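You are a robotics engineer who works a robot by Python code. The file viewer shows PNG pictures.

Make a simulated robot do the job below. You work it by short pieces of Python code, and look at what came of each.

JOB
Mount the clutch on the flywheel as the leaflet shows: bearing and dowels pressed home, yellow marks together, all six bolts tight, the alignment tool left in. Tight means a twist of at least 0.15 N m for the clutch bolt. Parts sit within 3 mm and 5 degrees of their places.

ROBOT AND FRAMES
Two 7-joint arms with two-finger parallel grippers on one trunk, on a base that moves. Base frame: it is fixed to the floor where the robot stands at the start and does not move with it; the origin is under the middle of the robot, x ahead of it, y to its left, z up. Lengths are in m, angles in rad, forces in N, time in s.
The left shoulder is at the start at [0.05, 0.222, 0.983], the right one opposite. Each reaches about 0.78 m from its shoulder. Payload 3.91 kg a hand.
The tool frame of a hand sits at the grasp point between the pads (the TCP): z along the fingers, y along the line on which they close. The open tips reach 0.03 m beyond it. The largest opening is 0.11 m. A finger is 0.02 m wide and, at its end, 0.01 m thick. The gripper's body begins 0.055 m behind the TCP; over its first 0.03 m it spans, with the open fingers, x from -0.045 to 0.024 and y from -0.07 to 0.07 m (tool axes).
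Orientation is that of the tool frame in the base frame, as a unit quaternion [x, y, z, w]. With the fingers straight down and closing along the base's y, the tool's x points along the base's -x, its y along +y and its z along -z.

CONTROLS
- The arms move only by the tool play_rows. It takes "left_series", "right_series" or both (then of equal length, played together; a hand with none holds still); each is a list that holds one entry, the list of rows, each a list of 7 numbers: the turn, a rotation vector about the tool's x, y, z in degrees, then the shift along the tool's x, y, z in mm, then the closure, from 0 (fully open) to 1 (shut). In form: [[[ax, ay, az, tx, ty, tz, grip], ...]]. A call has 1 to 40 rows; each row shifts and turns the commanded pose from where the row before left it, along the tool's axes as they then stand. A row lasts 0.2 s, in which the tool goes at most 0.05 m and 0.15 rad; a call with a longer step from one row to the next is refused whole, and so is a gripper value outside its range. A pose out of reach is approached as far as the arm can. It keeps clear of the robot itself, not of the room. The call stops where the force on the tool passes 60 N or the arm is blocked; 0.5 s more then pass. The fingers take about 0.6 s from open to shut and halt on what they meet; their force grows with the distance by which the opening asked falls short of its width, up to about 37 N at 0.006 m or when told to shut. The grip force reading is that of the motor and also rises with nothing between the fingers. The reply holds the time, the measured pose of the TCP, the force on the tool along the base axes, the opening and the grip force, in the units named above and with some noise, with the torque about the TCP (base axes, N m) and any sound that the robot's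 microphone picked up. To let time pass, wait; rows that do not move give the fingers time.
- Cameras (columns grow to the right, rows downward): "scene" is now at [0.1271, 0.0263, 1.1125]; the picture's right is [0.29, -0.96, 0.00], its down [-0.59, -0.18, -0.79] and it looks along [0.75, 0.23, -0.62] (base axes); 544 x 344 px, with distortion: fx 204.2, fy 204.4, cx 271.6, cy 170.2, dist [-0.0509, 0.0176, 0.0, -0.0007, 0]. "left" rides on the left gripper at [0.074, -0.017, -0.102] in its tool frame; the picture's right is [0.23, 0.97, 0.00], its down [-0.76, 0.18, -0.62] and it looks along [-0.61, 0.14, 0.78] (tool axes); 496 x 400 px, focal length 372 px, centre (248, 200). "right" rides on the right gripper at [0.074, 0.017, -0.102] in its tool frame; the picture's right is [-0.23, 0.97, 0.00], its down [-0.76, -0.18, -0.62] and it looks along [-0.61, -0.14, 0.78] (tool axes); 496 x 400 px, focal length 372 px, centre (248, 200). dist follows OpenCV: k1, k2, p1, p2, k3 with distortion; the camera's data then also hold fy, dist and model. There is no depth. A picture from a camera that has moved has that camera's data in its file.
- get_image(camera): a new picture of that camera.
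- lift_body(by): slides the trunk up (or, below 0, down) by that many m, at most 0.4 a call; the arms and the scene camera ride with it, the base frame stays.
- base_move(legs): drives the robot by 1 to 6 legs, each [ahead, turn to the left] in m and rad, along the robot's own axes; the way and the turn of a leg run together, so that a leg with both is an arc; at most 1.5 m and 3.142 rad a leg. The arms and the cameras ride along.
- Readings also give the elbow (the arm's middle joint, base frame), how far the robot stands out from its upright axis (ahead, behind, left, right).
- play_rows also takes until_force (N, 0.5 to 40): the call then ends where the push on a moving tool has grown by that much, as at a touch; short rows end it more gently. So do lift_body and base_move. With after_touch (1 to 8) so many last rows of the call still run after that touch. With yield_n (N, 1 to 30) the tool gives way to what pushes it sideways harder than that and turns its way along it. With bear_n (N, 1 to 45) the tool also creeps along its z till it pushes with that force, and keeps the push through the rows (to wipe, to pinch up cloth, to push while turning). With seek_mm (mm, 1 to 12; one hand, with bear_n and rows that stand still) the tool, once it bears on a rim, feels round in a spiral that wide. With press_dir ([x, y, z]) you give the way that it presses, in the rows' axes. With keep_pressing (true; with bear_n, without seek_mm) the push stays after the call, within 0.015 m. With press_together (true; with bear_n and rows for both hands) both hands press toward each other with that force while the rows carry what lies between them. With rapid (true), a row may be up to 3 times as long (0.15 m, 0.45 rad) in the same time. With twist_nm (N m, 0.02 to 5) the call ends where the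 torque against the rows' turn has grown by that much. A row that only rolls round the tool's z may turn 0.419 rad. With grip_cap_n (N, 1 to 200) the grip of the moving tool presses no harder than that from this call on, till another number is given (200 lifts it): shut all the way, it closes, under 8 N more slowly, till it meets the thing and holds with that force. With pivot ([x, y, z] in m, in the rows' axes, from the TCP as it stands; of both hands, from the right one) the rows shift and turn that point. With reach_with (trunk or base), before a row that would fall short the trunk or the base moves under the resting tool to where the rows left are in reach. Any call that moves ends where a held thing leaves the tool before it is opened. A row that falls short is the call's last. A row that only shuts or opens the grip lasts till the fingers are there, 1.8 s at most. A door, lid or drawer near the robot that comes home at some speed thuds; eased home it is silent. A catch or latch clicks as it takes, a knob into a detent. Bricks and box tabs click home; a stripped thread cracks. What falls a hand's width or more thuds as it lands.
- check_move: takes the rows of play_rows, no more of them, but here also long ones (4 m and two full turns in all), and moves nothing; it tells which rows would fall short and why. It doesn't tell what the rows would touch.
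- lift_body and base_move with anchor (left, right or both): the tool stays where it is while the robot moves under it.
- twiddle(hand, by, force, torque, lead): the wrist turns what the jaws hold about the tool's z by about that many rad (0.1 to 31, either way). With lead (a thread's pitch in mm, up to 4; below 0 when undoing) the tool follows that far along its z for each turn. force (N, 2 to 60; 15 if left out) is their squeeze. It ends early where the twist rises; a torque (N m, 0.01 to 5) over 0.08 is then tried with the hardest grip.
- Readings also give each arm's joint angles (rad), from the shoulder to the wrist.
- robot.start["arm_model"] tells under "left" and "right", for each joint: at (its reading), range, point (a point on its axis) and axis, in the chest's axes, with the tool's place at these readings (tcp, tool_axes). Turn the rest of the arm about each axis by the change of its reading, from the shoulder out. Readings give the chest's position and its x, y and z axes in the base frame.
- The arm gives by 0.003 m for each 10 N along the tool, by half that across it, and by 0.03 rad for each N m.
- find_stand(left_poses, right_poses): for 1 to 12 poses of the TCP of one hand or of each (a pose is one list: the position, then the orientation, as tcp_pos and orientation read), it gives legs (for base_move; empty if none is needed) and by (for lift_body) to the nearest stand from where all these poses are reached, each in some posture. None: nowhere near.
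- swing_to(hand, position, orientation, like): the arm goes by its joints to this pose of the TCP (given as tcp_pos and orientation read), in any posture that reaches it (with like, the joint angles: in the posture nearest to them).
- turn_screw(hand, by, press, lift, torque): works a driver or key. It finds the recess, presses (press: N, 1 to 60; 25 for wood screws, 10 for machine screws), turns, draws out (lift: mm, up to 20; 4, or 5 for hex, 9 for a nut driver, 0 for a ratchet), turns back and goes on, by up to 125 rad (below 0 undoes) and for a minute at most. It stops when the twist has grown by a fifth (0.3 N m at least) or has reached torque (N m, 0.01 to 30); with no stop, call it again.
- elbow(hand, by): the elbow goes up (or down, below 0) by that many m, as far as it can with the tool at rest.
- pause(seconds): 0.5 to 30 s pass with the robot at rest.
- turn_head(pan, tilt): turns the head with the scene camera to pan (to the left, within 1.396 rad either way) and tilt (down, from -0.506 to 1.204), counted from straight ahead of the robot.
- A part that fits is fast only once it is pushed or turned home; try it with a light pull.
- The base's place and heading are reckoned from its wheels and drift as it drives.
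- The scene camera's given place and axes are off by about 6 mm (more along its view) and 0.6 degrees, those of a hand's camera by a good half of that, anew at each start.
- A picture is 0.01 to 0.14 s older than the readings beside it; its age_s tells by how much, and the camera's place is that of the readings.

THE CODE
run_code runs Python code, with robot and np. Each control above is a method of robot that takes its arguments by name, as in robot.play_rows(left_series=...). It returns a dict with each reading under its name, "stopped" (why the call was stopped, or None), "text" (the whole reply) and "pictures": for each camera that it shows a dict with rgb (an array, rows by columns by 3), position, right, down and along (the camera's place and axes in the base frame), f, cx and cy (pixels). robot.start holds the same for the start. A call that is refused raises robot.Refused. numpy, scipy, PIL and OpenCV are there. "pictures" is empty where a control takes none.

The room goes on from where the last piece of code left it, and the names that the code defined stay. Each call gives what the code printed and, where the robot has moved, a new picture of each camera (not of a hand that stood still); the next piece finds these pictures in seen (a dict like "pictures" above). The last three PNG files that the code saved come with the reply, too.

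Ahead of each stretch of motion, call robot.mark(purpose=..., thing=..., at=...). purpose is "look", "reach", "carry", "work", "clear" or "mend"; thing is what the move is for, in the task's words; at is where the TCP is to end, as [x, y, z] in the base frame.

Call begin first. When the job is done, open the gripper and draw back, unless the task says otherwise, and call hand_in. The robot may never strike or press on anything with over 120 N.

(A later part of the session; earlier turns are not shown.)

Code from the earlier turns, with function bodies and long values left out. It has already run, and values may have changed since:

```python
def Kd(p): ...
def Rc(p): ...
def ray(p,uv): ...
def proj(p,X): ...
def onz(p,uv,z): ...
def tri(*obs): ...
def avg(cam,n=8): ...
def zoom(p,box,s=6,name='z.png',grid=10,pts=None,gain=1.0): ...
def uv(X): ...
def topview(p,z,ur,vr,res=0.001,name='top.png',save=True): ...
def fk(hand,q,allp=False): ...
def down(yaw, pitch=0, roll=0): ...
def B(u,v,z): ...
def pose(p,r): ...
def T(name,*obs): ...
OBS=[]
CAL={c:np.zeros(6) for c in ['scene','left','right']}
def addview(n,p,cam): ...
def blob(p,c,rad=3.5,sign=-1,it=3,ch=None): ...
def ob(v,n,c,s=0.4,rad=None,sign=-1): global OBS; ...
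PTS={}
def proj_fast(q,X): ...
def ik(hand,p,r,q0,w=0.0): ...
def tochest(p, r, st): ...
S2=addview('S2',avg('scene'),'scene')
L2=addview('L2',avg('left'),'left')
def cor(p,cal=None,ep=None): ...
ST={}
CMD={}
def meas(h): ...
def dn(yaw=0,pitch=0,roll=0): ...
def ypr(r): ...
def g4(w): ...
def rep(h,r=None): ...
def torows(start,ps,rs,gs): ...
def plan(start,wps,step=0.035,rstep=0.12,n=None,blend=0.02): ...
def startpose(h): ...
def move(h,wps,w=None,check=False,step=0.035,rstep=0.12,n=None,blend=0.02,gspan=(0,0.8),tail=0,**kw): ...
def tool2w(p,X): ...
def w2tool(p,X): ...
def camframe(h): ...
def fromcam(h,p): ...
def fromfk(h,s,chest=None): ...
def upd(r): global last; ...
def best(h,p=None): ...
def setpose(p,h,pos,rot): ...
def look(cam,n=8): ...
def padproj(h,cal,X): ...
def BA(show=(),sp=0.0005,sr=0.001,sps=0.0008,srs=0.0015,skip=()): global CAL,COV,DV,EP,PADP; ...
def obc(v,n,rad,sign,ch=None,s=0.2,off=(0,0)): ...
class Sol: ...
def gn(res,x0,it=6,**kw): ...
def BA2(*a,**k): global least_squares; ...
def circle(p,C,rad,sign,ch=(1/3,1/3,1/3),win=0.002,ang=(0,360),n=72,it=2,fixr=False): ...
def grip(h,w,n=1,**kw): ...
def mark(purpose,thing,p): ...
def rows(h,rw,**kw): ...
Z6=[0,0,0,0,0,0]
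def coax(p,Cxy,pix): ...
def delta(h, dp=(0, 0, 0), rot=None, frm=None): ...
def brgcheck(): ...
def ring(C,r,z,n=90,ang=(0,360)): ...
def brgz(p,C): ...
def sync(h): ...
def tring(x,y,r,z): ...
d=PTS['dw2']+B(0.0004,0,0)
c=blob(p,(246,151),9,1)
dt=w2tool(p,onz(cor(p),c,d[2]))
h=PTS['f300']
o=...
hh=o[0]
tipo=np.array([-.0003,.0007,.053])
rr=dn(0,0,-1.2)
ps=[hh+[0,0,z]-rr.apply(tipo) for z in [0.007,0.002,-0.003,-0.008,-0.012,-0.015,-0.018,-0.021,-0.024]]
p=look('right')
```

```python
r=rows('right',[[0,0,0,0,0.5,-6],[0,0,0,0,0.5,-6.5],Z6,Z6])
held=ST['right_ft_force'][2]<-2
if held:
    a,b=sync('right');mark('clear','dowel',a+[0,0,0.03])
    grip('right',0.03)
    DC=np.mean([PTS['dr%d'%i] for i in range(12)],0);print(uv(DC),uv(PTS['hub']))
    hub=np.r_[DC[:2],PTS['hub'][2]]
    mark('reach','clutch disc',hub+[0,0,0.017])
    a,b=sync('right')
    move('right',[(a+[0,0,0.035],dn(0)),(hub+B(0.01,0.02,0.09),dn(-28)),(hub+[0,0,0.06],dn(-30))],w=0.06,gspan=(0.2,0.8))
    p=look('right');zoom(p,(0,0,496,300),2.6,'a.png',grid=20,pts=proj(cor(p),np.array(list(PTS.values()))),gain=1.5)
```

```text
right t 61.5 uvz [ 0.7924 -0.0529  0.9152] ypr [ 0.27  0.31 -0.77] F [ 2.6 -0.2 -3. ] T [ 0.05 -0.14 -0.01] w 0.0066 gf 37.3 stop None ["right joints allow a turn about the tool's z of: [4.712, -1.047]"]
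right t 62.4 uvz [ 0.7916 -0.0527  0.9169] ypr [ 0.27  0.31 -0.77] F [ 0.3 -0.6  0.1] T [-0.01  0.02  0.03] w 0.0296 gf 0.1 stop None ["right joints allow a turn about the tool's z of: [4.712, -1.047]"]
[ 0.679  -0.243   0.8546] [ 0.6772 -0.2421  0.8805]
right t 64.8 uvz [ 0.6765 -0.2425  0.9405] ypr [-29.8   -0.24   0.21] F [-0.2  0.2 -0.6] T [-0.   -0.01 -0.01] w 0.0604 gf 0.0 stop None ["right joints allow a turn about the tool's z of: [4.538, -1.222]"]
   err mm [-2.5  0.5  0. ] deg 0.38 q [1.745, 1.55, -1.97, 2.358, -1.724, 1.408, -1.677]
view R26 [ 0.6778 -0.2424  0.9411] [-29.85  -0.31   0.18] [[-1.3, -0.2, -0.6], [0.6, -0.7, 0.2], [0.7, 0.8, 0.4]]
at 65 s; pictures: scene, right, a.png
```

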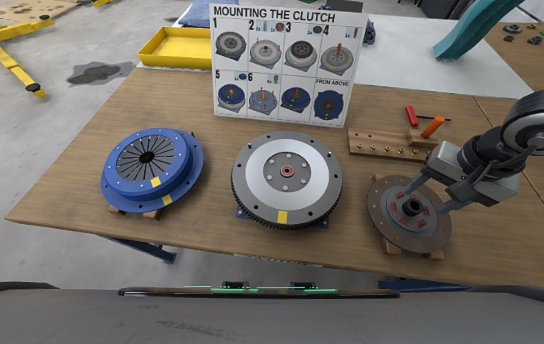

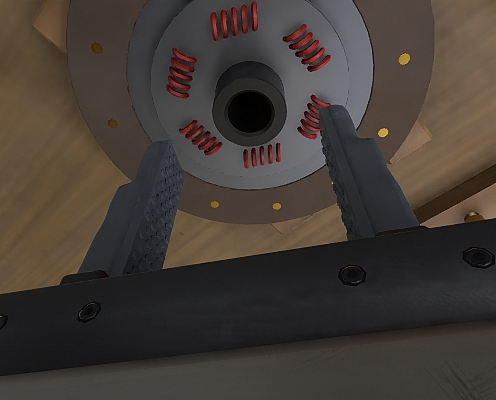

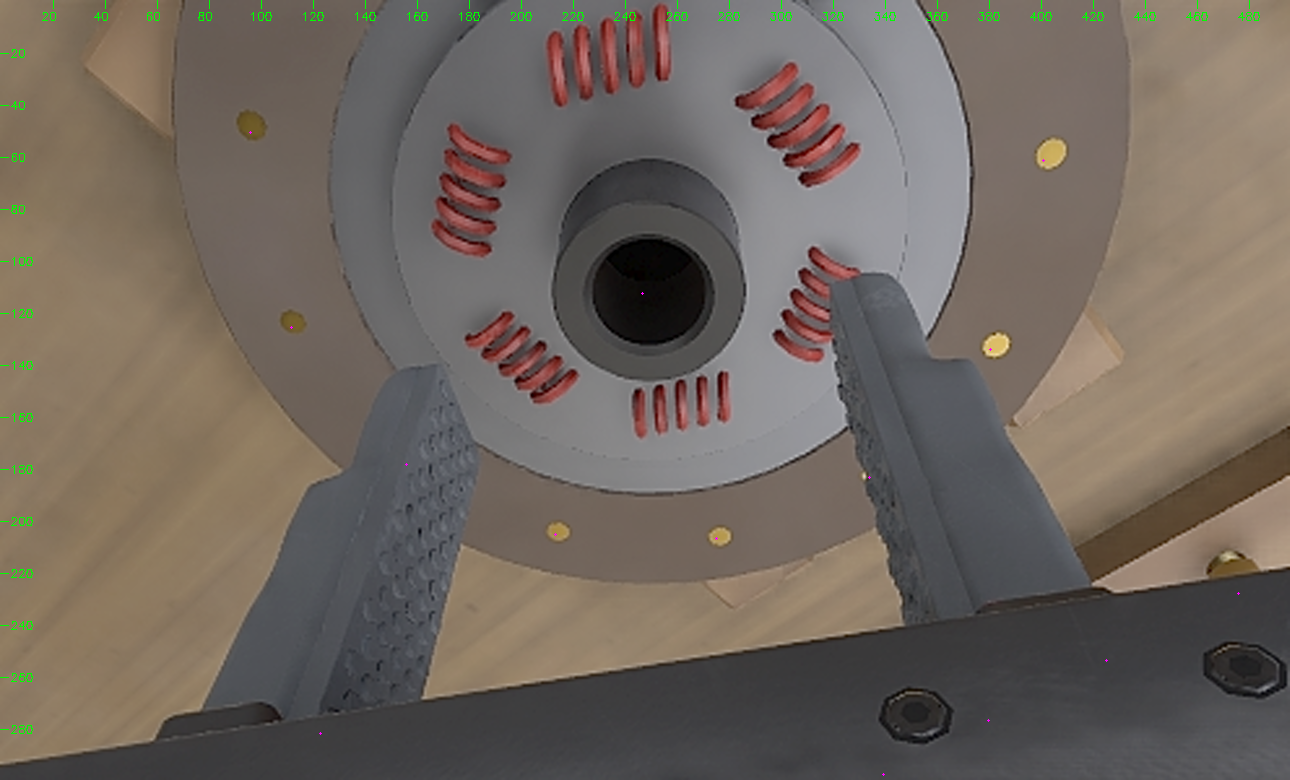

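```python
for i in range(12):
    c0=proj(cor(R26),PTS['dr%d'%i])
    if min(np.linalg.norm(np.array([(96,48),(112,123),(214,204),(276,206),(383,132),(404,59)])-c0,axis=1))<6: print(i,obc('R26','dr%d'%i,8,1,[.5,.5,-1]))
BA2(['dr0','dr6','fc'])
DC=np.mean([PTS['dr%d'%i] for i in range(12)],0);print(uv(DC))
o=circle(R26,DC,0.065,1,(1,0,-1),win=.004);print(uv(o[0]),o[1:]);DCv=o[0]
o=circle(R26,DC,0.095,1,(1,0,-1),win=.004);print(uv(o[0]),o[1:])
o=circle(R26,hub,0.019,1,win=.003,ang=(-120,60));print(uv(o[0]),o[1:])
print(coax(R26,DCv,[(249,77.3),(212.3,111),(286.3,111),(249,145.5)]),coax(R26,DCv,[(249,60.4),(214.8,92),(283.3,90)]),coax(R26,DCv,[(249,176),(150.4,80),(348.3,80)]),coax(R26,DCv,[(249,90.5),(227.5,111),(271,111),(249,132)]))
```

```text
3 [0.4, -2.5]
4 [0.7, -1.8]
6 [1.0, -1.1]
7 [1.3, -0.9]
9 [2.4, -1.4]
10 [2.9, -2.7]
scene [ 4.9 -0.9 -8.2 -5.1  3.  -9.1] +- [0.9 1.1 0.9 1.6 1.5 1.3]
left [-0.7  0.2 -2.8 -6.3 -0.7 -0.2] +- [1.1 1.2 0.9 1.7 1.6 1.4]
right [ 1.6  0.4 -4.9  2.2 -3.6 -6. ] +- [0.2 0.3 0.5 1.2 1.1 0.8]
dr0 [ 0.6385 -0.1737  0.8549] [0.4 0.4 0.7]
dr6 [ 0.7194 -0.3118  0.8549] [0.4 0.3 0.7]
fc [0.7325 0.0475 0.8781] [0.4 0.3 0.7]
pads [-0.1408  0.0827  0.5783] 1.16 {'S0': (0.24, 0.6, 'b4'), 'S1': (0.12, 0.5, 'b1')}
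[ 0.679  -0.2427  0.8549]
[ 0.6785 -0.2414  0.8549] (np.float64(0.06488883480476398), array([249.6776,  92.5075]), 0.06, 44)
[ 0.6785 -0.2414  0.8549] (np.float64(0.09462138041776298), array([249.5518,  92.5098]), 0.069, 37)
[ 0.6784 -0.2416  0.8805] (np.float64(0.018021064306667674), array([249.107 , 113.4013]), 0.055, 72)
(array([0.8808, 0.0177]), array([-0.1 ,  0.25, -0.07, -0.09])) (array([0.8589, 0.0181]), array([ 0.03,  0.28, -0.3 ])) (array([0.8589, 0.0516]), array([-0.  ,  0.24, -0.23])) (array([0.8792, 0.0107]), array([ 0.13,  0.06, -0.31,  0.11]))
at 65 s; pictures: none, as the robot has not moved
```

```python
CMD['right']=R26['tcp']
a=np.r_[DCv[:2],0.8967]
move('right',[(a,dn(-30))],step=0.02,w=0.05)
grip('right',0,2)
p=look('right');o=circle(p,DC,0.065,1,(1,0,-1),win=.004);print(uv(o[0]),o[1:]);dt=w2tool(p,o[0]);print(dt);pd=p
FC=PTS['fc']
if 0.032<ST['right_gripper_width']<0.038:
    mark('carry','clutch disc',FC+[0,0,0.049])
    a,b=sync('right');t=FC+[0,0,0.007]-dn(0).apply(dt)
    move('right',[(a+[0,0,0.08],dn(-30)),(t+B(0,-0.02,0.055),dn(0)),(t+[0,0,0.018],dn(0))],blend=0.025,tail=2)
    p=look('right');zoom(p,(0,0,496,300),2.6,'a.png',grid=20,pts=proj(cor(p),np.array(list(PTS.values()))),gain=1.5)
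    o=circle(p,tool2w(p,dt),0.065,1,(1,0,-1),win=.004);print(uv(o[0]),o[1:],w2tool(p,o[0]),uv(FC))
```

```text
right t 66.0 uvz [ 0.6783 -0.2428  0.8962] ypr [-30.49  -0.08  -0.58] F [-0.2  1.3 -0.2] T [0.02 0.   0.03] w 0.0502 gf 0.1 stop None ["right joints allow a turn about the tool's z of: [4.538, -1.396]"]
   err mm [-0.2 -1.5 -0.5] deg 0.76 q [1.628, 1.492, -2.039, 2.314, -1.854, 1.278, -1.623]
right t 66.7 uvz [ 0.6783 -0.2428  0.8965] ypr [-30.37   0.02  -0.34] F [ 0.5 -0.  -0.6] T [-0.01  0.    0.03] w 0.0344 gf 37.4 stop None ["right joints allow a turn about the tool's z of: [4.538, -1.396]"]
view R27 [ 0.6783 -0.242   0.8962] [-30.42  -0.02  -0.39] [[-0.0, -0.8, 0.3], [0.1, -0.3, -0.9], [-0.1, 1.1, 0.6]]
[ 0.6789 -0.2424  0.8549] (np.float64(0.06459627603451715), array([248.0081, 133.4232]), 0.087, 45)
[-0.0007  0.0003  0.0412]
right t 70.0 uvz [0.7316 0.0475 0.9446] ypr [ 0.16 -0.18  0.27] F [ 0.2 -0.5 -8.5] T [ 0.02 -0.01 -0.01] w 0.0344 gf 36.6 stop None ["right joints allow a turn about the tool's z of: [4.538, -1.396]"]
   err mm [-0.2  0.2  0.3] deg 0.36 q [1.684, 0.398, -1.854, 1.913, -1.55, 1.307, -1.524]
view R28 [0.7311 0.0471 0.9448] [ 0.19 -0.17  0.27] [[0.5, 0.4, -0.2], [0.1, -0.5, -0.3], [-0.7, 0.2, 0.5]]
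[0.7316 0.0478 0.9036] (np.float64(0.06453944549464667), array([248.5904, 133.1953]), 0.108, 44) [-0.0007  0.0005  0.0412] [0.7325 0.0475 0.8781]
at 70 s; pictures: scene, right, a.png
```

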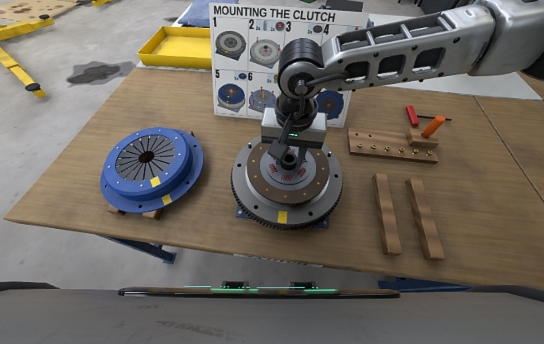

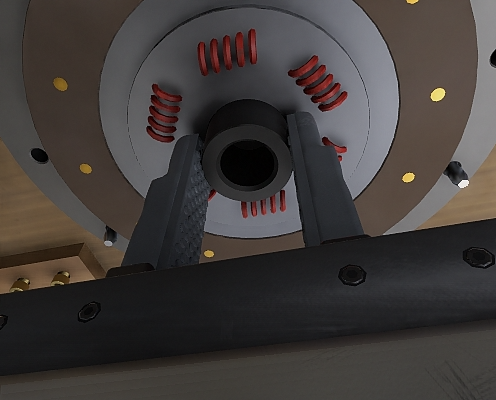

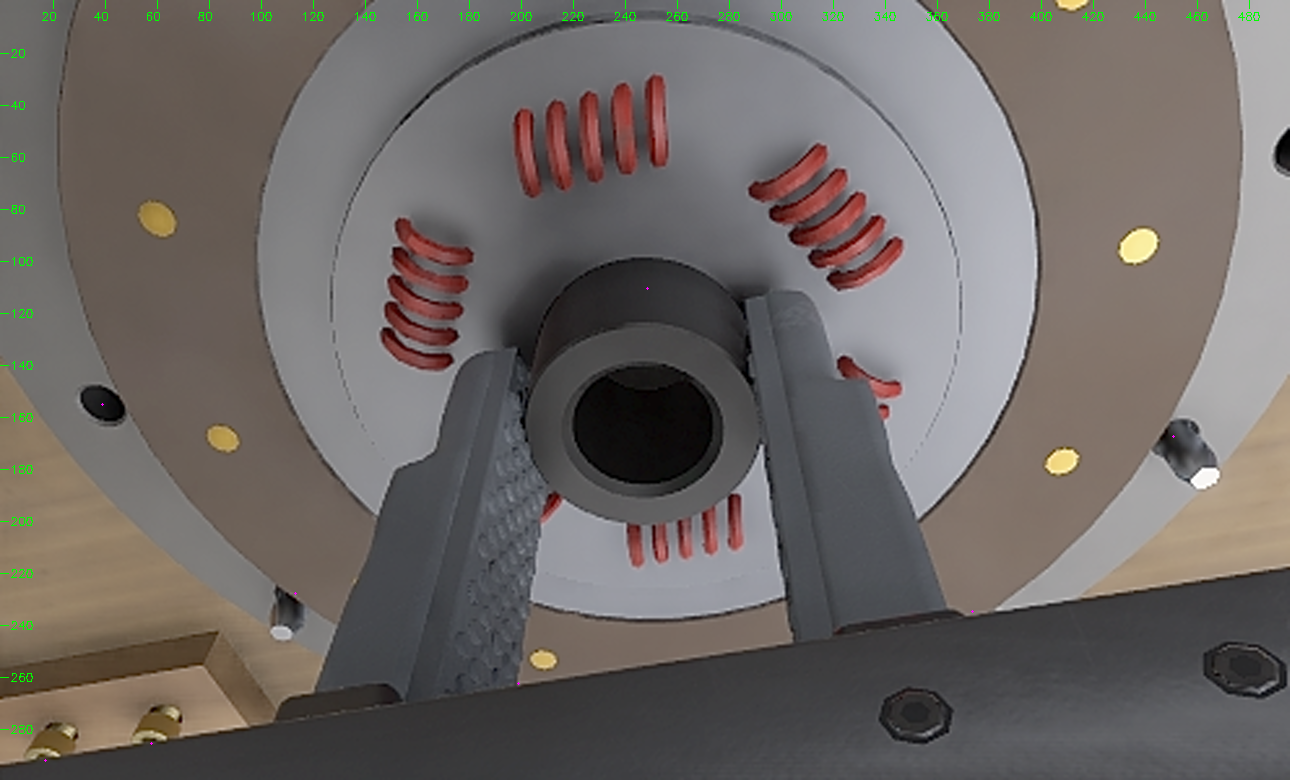

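```python
r=rows('right',[[0.25,0,0,-.4,-.3,5]]+[[0,0,0,0,0,5]]*2+[[0,0,0,0,0,3]]*4,until_force=9)
p=look('right');o=circle(p,tool2w(p,dt+[-.0005,0,.001]),0.065,1,(1,0,-1),win=.004);print(uv(o[0]),o[1:],w2tool(p,o[0]),uv(FC))
o=circle(p,FC,0.1,-1,win=.002);print(uv(o[0]),o[1:])
o=circle(p,PTS['f270'],0.0044,1,win=.002);print(uv(o[0]-PTS['f270']),o[1:])
```

```text
right t 71.8 uvz [0.7328 0.0472 0.9284] ypr [ 0.16  0.07 -0.25] F [ 0.5 -0.2 -9.1] T [-0.03 -0.02  0.  ] w 0.0344 gf 36.8 stop stopped in row 6 (right hand): the force on the tool changed by as much as was asked; the commanded pose now lies on the row's line, as far along as the tool got ["right joints allow a turn about the tool's z of: [4.538, -1.396]", "stopped in row 6 (right hand): the force on the tool changed by as much as was asked; the commanded pose now lies on the row's line, as far along as the tool got"]
view R29 [0.7327 0.0464 0.9292] [ 0.17  0.   -0.25] [[0.1, 0.8, -0.8], [-0.1, -0.7, 0.5], [-0.0, -0.1, 0.3]]
[0.734  0.0463 0.8869] (np.float64(0.0650147315325071), array([248.0378, 133.4942]), 0.065, 45) [-0.0013  0.0001  0.0422] [0.7325 0.0475 0.8781]
[0.7333 0.048  0.8781] (np.float64(0.10097645376472734), array([251.4881, 122.1544]), 0.103, 21)
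[ 0.0004 -0.0002  0.    ] (np.float64(0.004445121139742414), array([ 26.4486, 167.4208]), 0.075, 72)
at 72 s; pictures: scene, right
```

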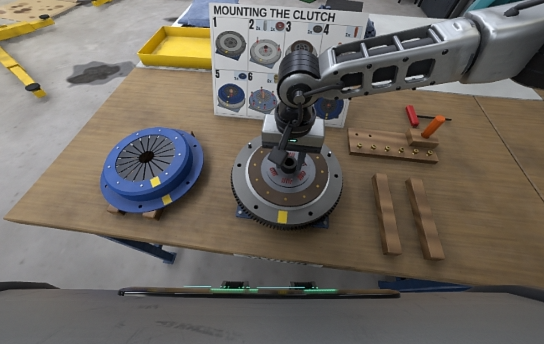

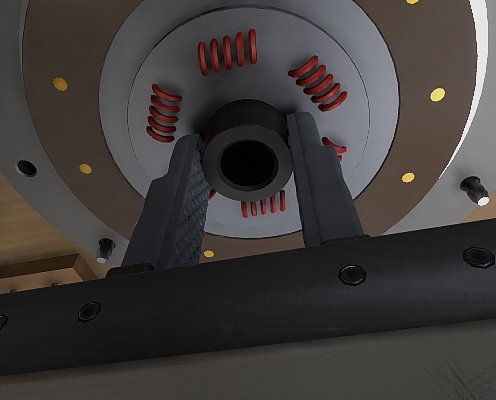

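```python
es=[o[0]-PTS['f270']]
for n in ['f60','f300']:
    X=PTS[n]+[0,0,0.014];oo=circle(p,X,0.0027,-1,win=.002,it=3);print(n,uv(oo[0]-X),oo[1:]);es.append(oo[0]-X)
od=circle(p,tool2w(p,dt+[-.0005,0,.001]),0.065,1,(1,0,-1),win=.004)[0]
dp=FC+np.mean(es,0)-od;dp[2]=0;print(uv(dp))
r=rows('right',[delta('right',dp),[0,0,0,0,0,2.5],[0,0,0,0,0,2.5],Z6,Z6])
p=look('right')
def discoff(p,z):
    es=[]
    for n in ['f60','f300','f270']:
        X=PTS[n]+[0,0,0.014*(n!='f270')]
        try: es.append(circle(p,X,0.0027 if n!='f270' else .0044,-1 if n!='f270' else 1,win=.002,it=3)[0]-X)
        except Exception as e: pass
    o=circle(p,np.r_[FC[:2],z],0.065,1,(1,0,-1),win=.004);print(uv(np.array(es)),uv(o[0]-FC-np.mean(es,0)),o[1])
discoff(p,0.8861)
```

```text
f60 [-0.0006  0.0001  0.    ] (np.float64(0.0018082390308760746), array([480.5825, 197.505 ]), 0.095, 64)
f300 [0.0005 0.0006 0.    ] (np.float64(0.002389429354629559), array([100.657 , 259.9743]), 0.074, 72)
[-0.0013  0.0014  0.    ]
right t 72.8 uvz [0.7309 0.0486 0.9279] ypr [ 0.16  0.09 -0.14] F [ 1.5 -0.7  5.8] T [-0.07  0.02  0.  ] w 0.0348 gf 36.7 stop None ["right joints allow a turn about the tool's z of: [4.538, -1.396]"]
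view R30 [0.7311 0.0476 0.9281] [ 0.15  0.03 -0.18] [[-0.2, 1.0, -0.2], [-0.2, -0.6, 0.0], [0.4, -0.4, 0.2]]
[[ 0.0013  0.0002  0.    ]
 [-0.0003  0.0009  0.    ]
 [ 0.0001  0.0001  0.    ]] [-0.0006 -0.0003  0.008 ] 0.06491225054933587
at 73 s; pictures: scene
```

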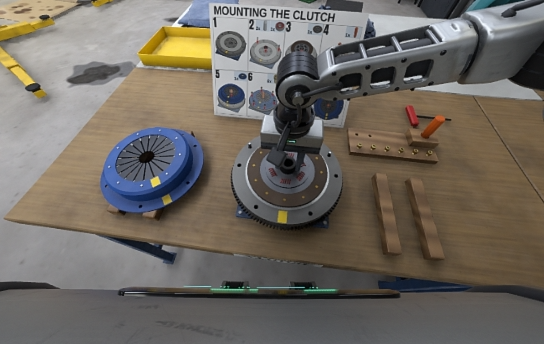

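```python
a,b=sync('right');mark('clear','clutch disc',a+[0,0,0.04])
rows('right',[[0,0,0,0,0,-2.5,g4(.05)],Z6+[g4(.05)]])
t=PTS['tooltop'];print(uv(t))
mark('reach','alignment tool',t+[0,0,0.002])
a,b=sync('right')
move('right',[(a+[0,0,0.05],dn(0)),(t+B(-0.015,0.03,0.085),dn(-35)),(t+[0,0,0.052],dn(-35))])
p=look('right');zoom(p,(0,0,496,300),2.6,'a.png',grid=20,pts=proj(cor(p),np.array(list(PTS.values()))),gain=1.2)
s=look('scene');zoom(s,(225,120,350,235),8,'b.png',gain=1.3)
o=circle(s,FC+[0,0,.008],0.065,1,(1,0,-1),win=.005);o2=circle(S2,FC,0.1,-1,win=.005);print(uv(o[0]),o[1],uv(o2[0]),o2[1])
```

```text
right t 73.3 uvz [0.7314 0.0476 0.9269] ypr [ 0.27  0.09 -0.14] F [-1.4 -3.1  4.8] T [ 0.06  0.06 -0.01] w 0.0494 gf 0.1 stop None ["right joints allow a turn about the tool's z of: [4.538, -1.396]"]
[ 0.9201 -0.3411  0.9258]
right t 77.0 uvz [ 0.9179 -0.34    0.9769] ypr [-34.98   0.1    0.13] F [-0.2  0.5  0.1] T [ 0.02  0.02 -0.02] w 0.0497 gf 0.1 stop None ["right joints allow a turn about the tool's z of: [5.236, -0.698]"]
   err mm [-2.2  1.1 -0.9] deg 0.16 q [1.702, 1.016, -1.847, 1.154, -1.438, 1.445, -2.288]
view R31 [ 0.9191 -0.3399  0.9768] [-34.95   0.02   0.19] [[-1.2, -0.1, 0.1], [1.0, 0.5, -0.2], [0.2, -0.4, 0.1]]
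view S5
[0.7318 0.048  0.8861] 0.06512077224161335 [0.7326 0.0478 0.8781] 0.10032162267745456
at 77 s; pictures: scene, right, a.png, b.png
```

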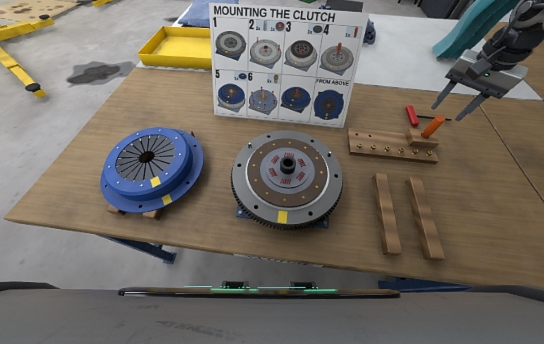

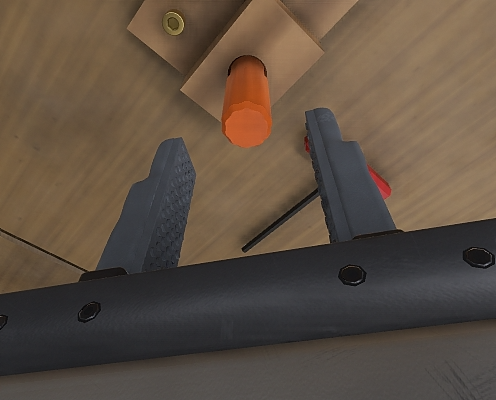

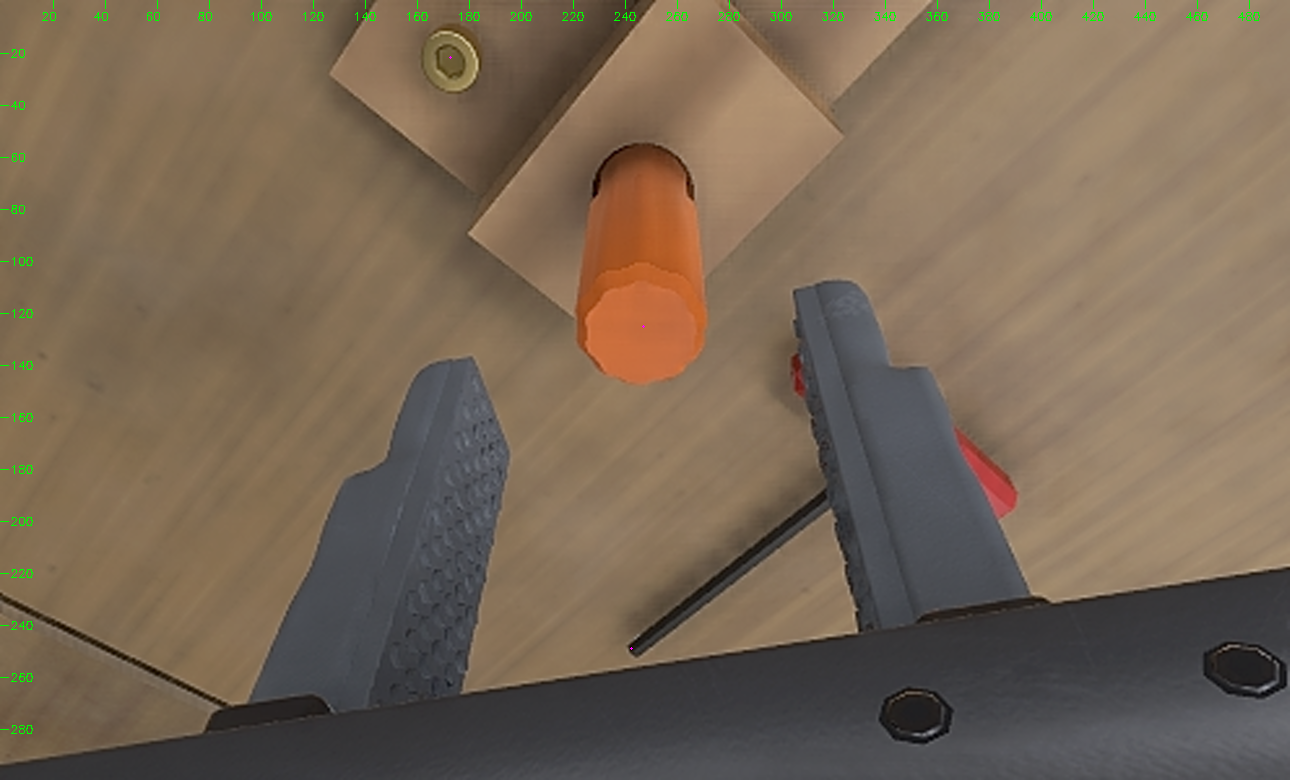

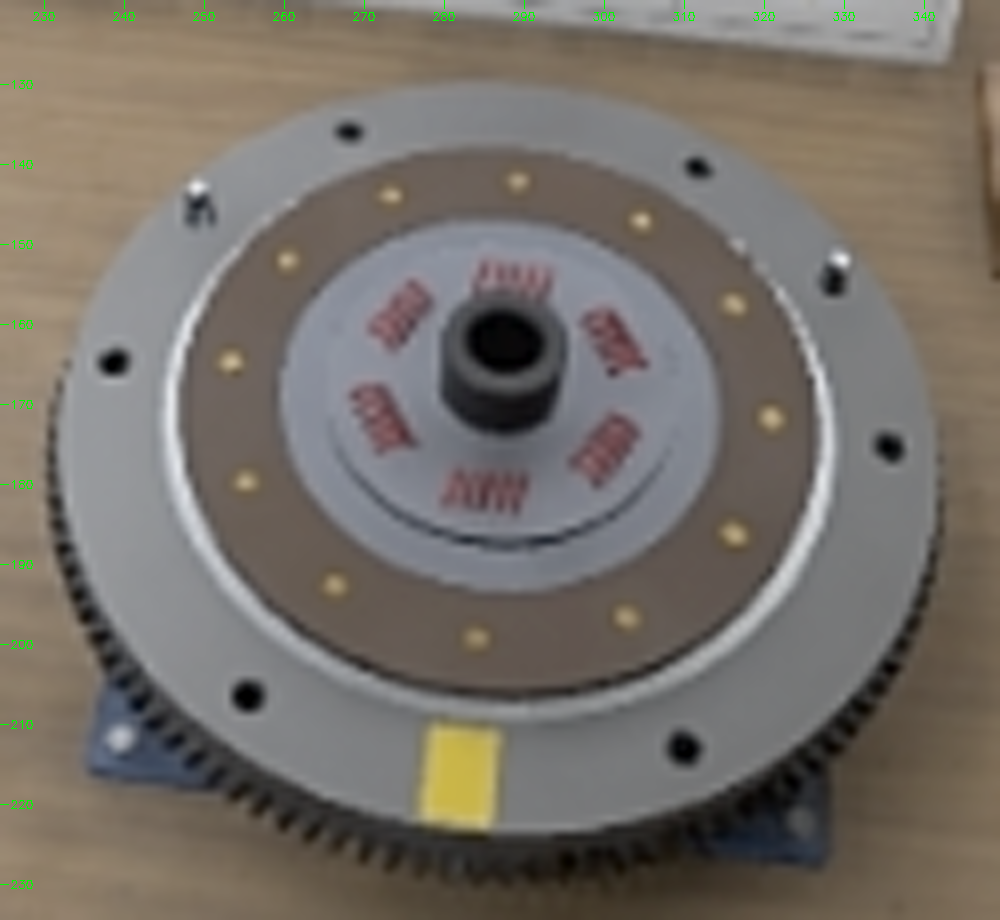

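```python
ob('R31','tooltop',(246.3,127.6),.4);ob('S2','tooltop',(439.4,118),.3);ob('R31','keytip',(242.6,250.3),.5);ob('S2','keytip',(450.6,119.6),.4)
o=circle(R31,PTS['b6'],0.0061,-1,(0,1,-.6),win=.0015);ob('R31','b6',o[2],.3)
BA2(['tool','key','b6'])
t=onz(cor(R31),(246.3,127.6),PTS['tooltop'][2]);print(uv(t))
CMD['right']=R31['tcp']
move('right',[(t+[0,0,0.002],dn(-35))],step=0.02,w=0.04)
grip('right',0,2)
p=look('right');zoom(p,(170,70,330,230),6,'a.png',gain=1.2,pts=proj(cor(p),np.array([t])));pt=p;print(w2tool(p,t))
if 0.018<ST['right_gripper_width']<0.028:
    mark('carry','alignment tool',FC+[0,0,0.095])
    a,b=sync('right')
    move('right',[(a+[0,0,0.065],dn(-35)),(a+B(-.02,.04,0.115),dn(-30)),(FC+B(0.005,-0.01,0.175),dn(0)),(FC+[0,0,0.158],dn(0))],blend=0.02)
    p=look('right');zoom(p,(170,30,330,230),5,'b.png',gain=1.4)
    s=look('scene');zoom(s,(250,105,330,185),11,'c.png',gain=1.3)
```

```text
scene [ 4.8 -0.7 -8.2 -4.9  3.2 -8.9] +- [0.9 1.  0.9 1.6 1.5 1.3]
left [-0.7  0.2 -2.8 -6.4 -0.8 -0.1] +- [1.1 1.2 0.9 1.7 1.6 1.4]
right [ 1.6  0.4 -4.9  2.2 -3.8 -6. ] +- [0.2 0.3 0.5 1.2 1.1 0.8]
b6 [ 0.8701 -0.3515  0.8458] [0.5 0.4 0.8]
keytip [ 1.0401 -0.4815  0.828 ] [1.9 1.  1.9]
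tooltop [ 0.9206 -0.3418  0.9254] [0.7 0.4 1.2]
pads [-0.1418  0.0831  0.5745] 1.15 {'S0': (0.24, 0.6, 'b4'), 'S1': (0.13, 0.5, 'b1')}
[ 0.921  -0.3424  0.9254]
right t 78.4 uvz [ 0.9205 -0.3425  0.9268] ypr [-34.98   0.1    0.13] F [0.7 0.6 0.4] T [ 0.    0.   -0.04] w 0.0394 gf 0.0 stop None ["right joints allow a turn about the tool's z of: [5.236, -0.698]"]
   err mm [-0.4 -0.1 -0.6] deg 0.16 q [1.607, 0.988, -1.883, 1.103, -1.421, 1.326, -2.316]
right t 79.1 uvz [ 0.9206 -0.3421  0.9267] ypr [-34.86   0.35  -0.08] F [ 0.  -0.4 -1.2] T [ 0.    0.01 -0.03] w 0.0227 gf 37.1 stop None ["right joints allow a turn about the tool's z of: [5.236, -0.698]"]
view R32 [ 0.9208 -0.3429  0.9275] [-34.91   0.3   -0.17] [[-0.2, 0.8, -0.8], [0.1, -1.3, 0.5], [0.1, 0.5, 0.3]]
[0.0001 0.0005 0.0021]
right t 83.0 uvz [0.7323 0.0471 1.0364] ypr [-0.43 -0.36 -0.05] F [ 0.5  1.  -0.6] T [ 0.01 -0.    0.  ] w 0.0227 gf 36.9 stop None ["right joints allow a turn about the tool's z of: [5.061, -1.396]"]
   err mm [-0.2 -0.5  0.3] deg 0.56 q [1.854, 0.417, -1.728, 1.902, -1.332, 1.45, -1.56]
view R33 [0.7323 0.0474 1.037 ] [-0.42 -0.42 -0.  ] [[0.0, -0.4, -0.6], [-0.3, -0.3, 0.1], [0.3, 0.7, 0.5]]
view S6
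at 83 s; pictures: scene, right, a.png, b.png, c.png
```

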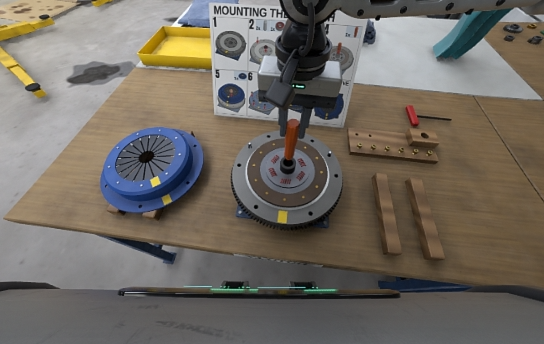

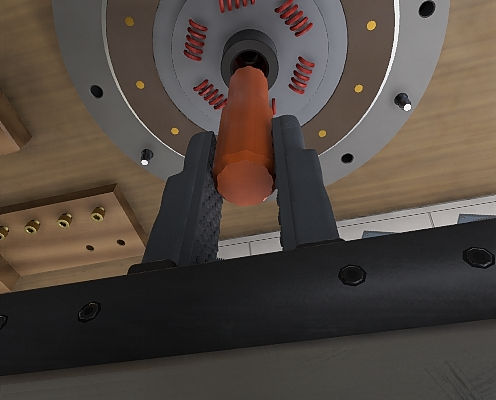

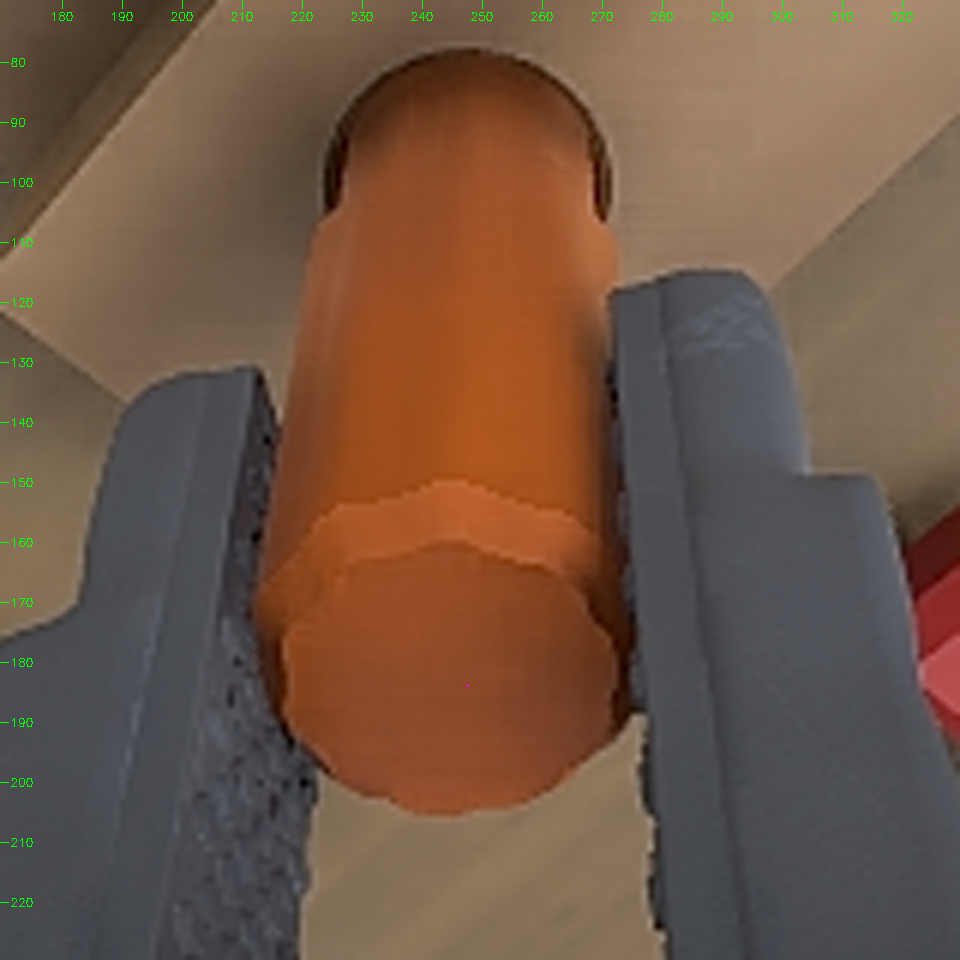

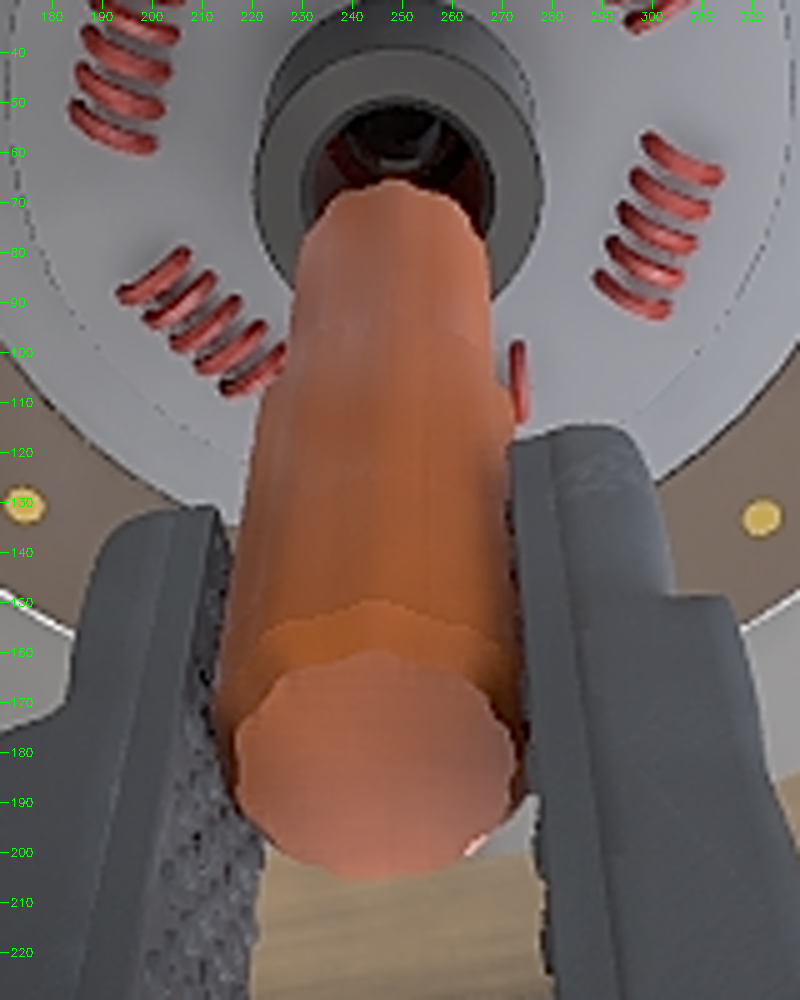

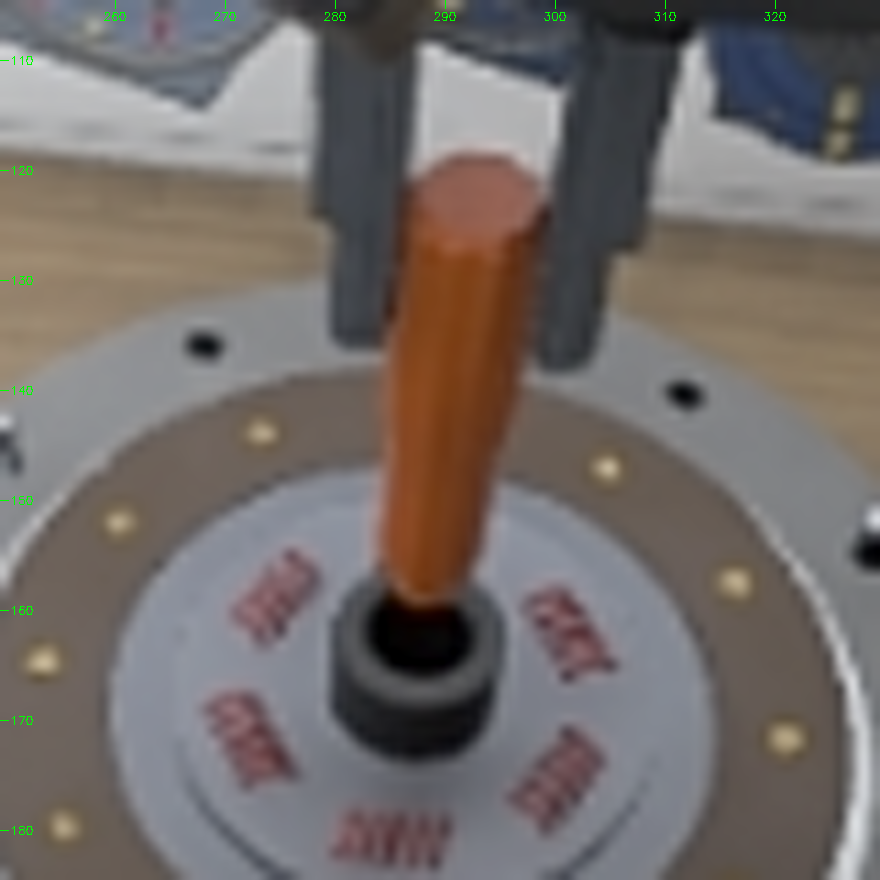

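```python
p=R33
for n in ['f270','f30','f90']:
    o=circle(p,PTS[n],0.0044,1,win=.002);print(n,uv(o[0]-PTS[n]),o[1:]);ob('R33',n,o[2],.3)
o=circle(p,FC,0.1,-1,win=.002);print(uv(o[0]),o[1:],w2tool(p,o[0]));Cf=o[0]
o=circle(p,FC+[0,0,.008],0.065,1,(1,0,-1),win=.003);print(uv(o[0]),o[1:],w2tool(p,o[0]))
print(coax(p,o[0],[(249,39.5),(220.3,67),(278.2,67)]))
for z in [0.085,0.09,0.095,0.1]:
    c=padproj('right',CAL['right'],tring(.0005,-.0002,.0105,z));print(z,c[:,1].min(),c[:,0].min(),c[:,0].max())
print(padproj('right',CAL['right'],[[.0005,-.0002,.002]]))
for z in [0.09,0.095,0.1,0.105,0.11]:
    print(z,[proj(cor(S6),tool2w(p,tring(.0005,-.0002,r_,z)))[:,1].max() for r_ in [0.004,0.0058,0.0105]],proj(cor(S6),tool2w(p,[.0005,-.0002,z])))
print(proj(cor(S6),tool2w(p,[.0005,-.0002,.002])))
```

```text
f270 [0.0009 0.     0.    ] (np.float64(0.004507605456536245), array([96.3057, 90.8976]), 0.114, 72)
f30 [0.001  0.0002 0.    ] (np.float64(0.004784126750034204), array([346.8207, 157.9737]), 0.128, 72)
f90 [0.0008 0.0004 0.    ] (np.float64(0.005095799898617809), array([426.53  ,   8.7622]), 0.054, 56)
[0.7335 0.0476 0.8781] (np.float64(0.10025194486868023), array([249.5221,  53.4872]), 0.045, 30) [-0.0024  0.0001  0.1589]
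[0.7328 0.0478 0.8861] (np.float64(0.06507368944563273), array([249.5552,  55.8835]), 0.072, 35) [-0.0015  0.0004  0.151 ]
(array([0.9139, 0.0178]), array([ 0.  ,  0.05, -0.06]))
0.085 72.30625925759375 227.51589158200574 266.92427185912925
0.09 68.93433232865812 227.9748168556904 266.61940376386343
0.095 65.69466623772723 228.41629823796737 266.32613578487127
0.1 62.57962894401496 228.8413117509367 266.0438182126665
[[245.2743 183.6106]]
0.09 [np.float64(154.34153427999152), np.float64(155.0268552799399), np.float64(156.831367370602)] [289.2584 152.8299]
0.095 [np.float64(155.7758779299869), np.float64(156.45788229687483), np.float64(158.25349324529313)] [289.0696 154.2714]
0.1 [np.float64(157.18288646193545), np.float64(157.86156574479), np.float64(159.64825832280818)] [288.8844 155.6857]
0.105 [np.float64(158.5633141201481), np.float64(159.23866223461863), np.float64(161.0164253120237)] [288.7025 157.0733]
0.11 [np.float64(159.91788835069576), np.float64(160.58990141561276), np.float64(162.3587295316824)] [288.524  158.4351]
[293.2719 122.0086]
at 83 s; pictures: none, as the robot has not moved
```

```python
mark('work','alignment tool',FC+[0,0,0.097])
rr=dn(0,0,-0.15);tipo=np.array([.0005,.0003,.1]);ax=B(0.7331,0.0477,0)
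ps=[ax+[0,0,z-0.1]-rr.apply(tipo) for z in [1.028,1.018,1.008,0.998,0.988,0.981,0.977,0.974,0.971,0.968,0.965]]
r=rows('right',torows(R33['tcp'],ps,[rr]*len(ps),[1]*len(ps)),until_force=12)
p=look('right');zoom(p,(170,30,330,230),5,'b.png',gain=1.4)
s=look('scene');zoom(s,(250,115,330,195),11,'c.png',gain=1.3)
```

```text
right t 86.7 uvz [0.7343 0.0489 0.9769] ypr [ 0.16 -0.25 -0.07] F [-1.8 -0.2  0. ] T [-0.05  0.14  0.04] w 0.0226 gf 36.5 stop stopped in row 11 (right hand): the force on the tool changed by as much as was asked; the commanded pose now lies on the row's line, as far along as the tool got ["right joints allow a turn about the tool's z of: [4.887, -1.396]", "stopped in row 11 (right hand): the force on the tool changed by as much as was asked; the commanded pose now lies on the row's line, as far along as the tool got"]
view R34 [0.7344 0.0482 0.9768] [ 0.1  -0.2  -0.19] [[-0.2, 0.6, 0.1], [-0.5, -0.8, -0.1], [0.7, 0.1, -0.0]]
view S7
at 87 s; pictures: scene, right, b.png, c.png
```

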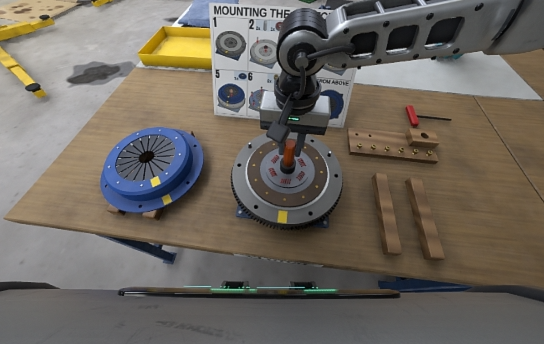

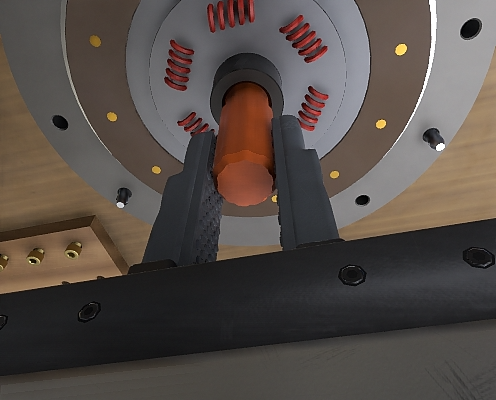

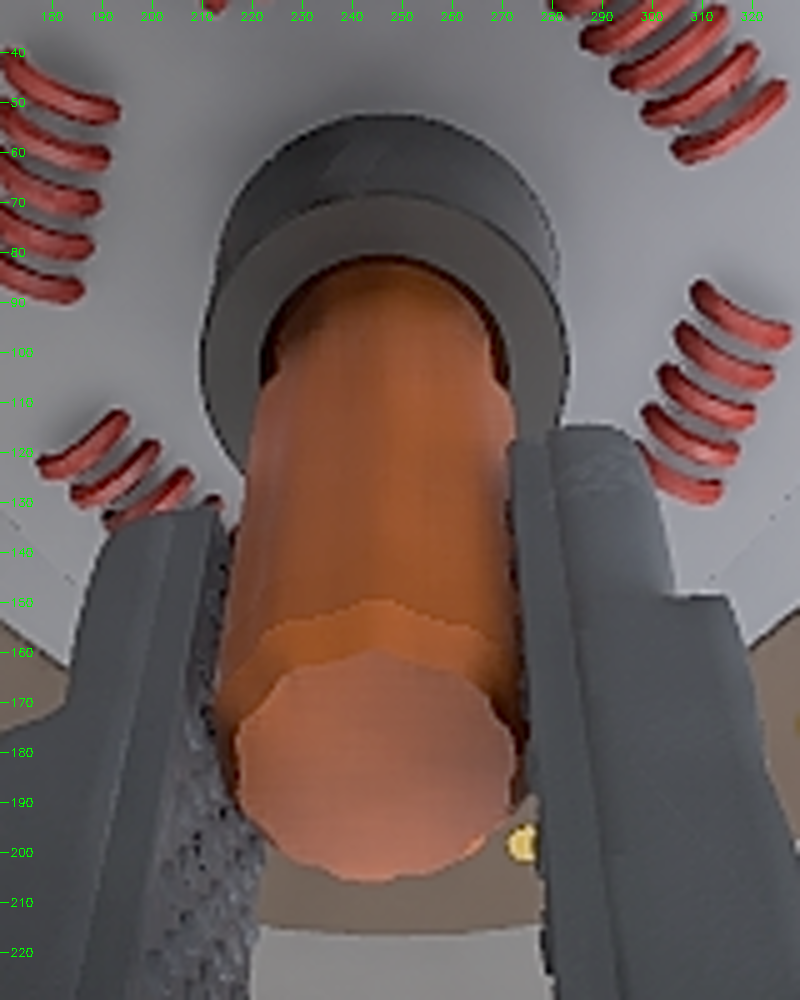

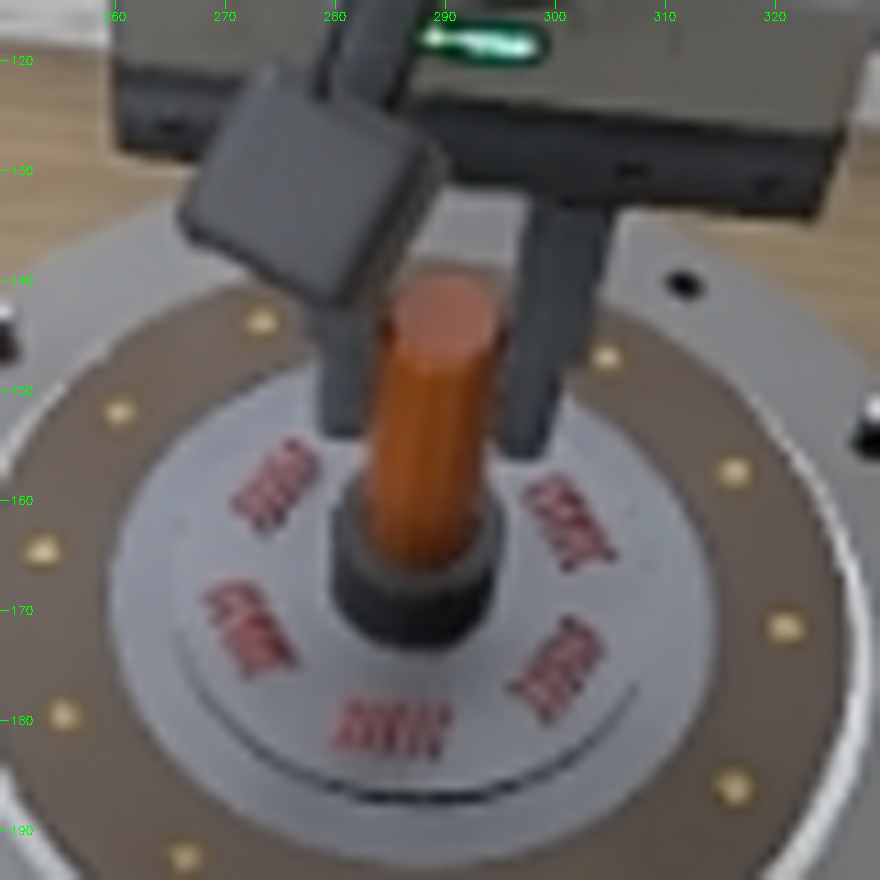

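```python
r=rows('right',[[0,0,0,0.3,-0.3,3.5]]*3+[Z6]*2)
p=look('right')
o=circle(p,FC,0.1,-1,win=.002);print(uv(o[0]),o[1:],w2tool(p,o[0]))
for n in ['f270','f30','f90']:
    o=circle(p,PTS[n],0.0044,1,win=.002);print(n,uv(o[0]-PTS[n]),o[1:])
o=circle(p,FC+[0,0,.008],0.065,1,(1,0,-1),win=.003);print(uv(o[0]),o[1:],w2tool(p,o[0]))
# cover geometry
CC=None
X=np.array([onz(cor(L2),o_[2],PTS['cr0'][2]) for o_ in OBS if o_[0]=='L2' and o_[1].startswith('cr')]);CC=X.mean(0);print('cover',uv(CC),np.linalg.norm(X-CC,axis=1))
for n in ['c90','c150','c210','c270','cyf','cyt','cr0','cr1']:
    d_=uv(PTS[n]-CC);print(n,uv(PTS[n]),np.hypot(*d_[:2]),np.degrees(np.arctan2(d_[1],d_[0]))%360)
zoom(S2,(92,118,212,228),10,'a.png',gain=1.6)
```

```text
right t 87.7 uvz [0.734  0.0489 0.9768] ypr [ 0.16  0.31 -0.18] F [-2.1 -2.6 23.4] T [-0.18  0.26  0.  ] w 0.0226 gf 37.3 stop None ["right joints allow a turn about the tool's z of: [4.538, -1.396]"]
view R35 [0.7341 0.0476 0.9771] [ 0.1   0.16 -0.14] [[-0.1, 1.2, -0.3], [-0.4, -1.3, 0.2], [0.5, 0.0, 0.1]]
[0.7332 0.047  0.8781] (np.float64(0.10064499755904673), array([246.8372,  81.061 ]), 0.077, 25) [ 0.0011 -0.0004  0.099 ]
f270 [ 0.0001 -0.0009  0.    ] (np.float64(0.004437172663174272), array([ 59.0603, 122.0197]), 0.074, 72)
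f30 [ 0.0006 -0.0001  0.    ] (np.float64(0.004851613156175274), array([361.6765, 199.6397]), 0.141, 72)
f90 [0.0001 0.0003 0.    ] (np.float64(0.005198902929033864), array([470.0747,  28.6395]), 0.052, 72)
[0.7322 0.0474 0.8861] (np.float64(0.06522368968309915), array([246.9603,  84.6314]), 0.057, 36) [ 0.0021 -0.      0.091 ]
cover [0.7211 0.3984 0.8899] [0.0851 0.0851 0.0852 0.0854 0.0852 0.0852 0.085  0.0854 0.0852]
c90 [0.6445 0.4874 0.8498] 0.11745238530557019 130.69399960714344
c150 [0.6055 0.3769 0.8498] 0.11754729948307113 190.5028369816157
c210 [0.681  0.2877 0.8498] 0.11764029411081707 250.09116961149903
c270 [0.7962 0.3085 0.8498] 0.11710945714843779 309.88107710303774
cyf [0.63   0.3214 0.8504] 0.1192313072333903 220.1720238931154
cyt [0.6543 0.3419 0.8885] 0.08742953955243733 220.20945630370488
cr0 [0.6408 0.3683 0.8899] 0.08570370189143167 200.54745487358636
cr1 [0.6784 0.324  0.89  ] 0.08575013548078962 240.1459046591973
at 88 s; pictures: scene, a.png
```

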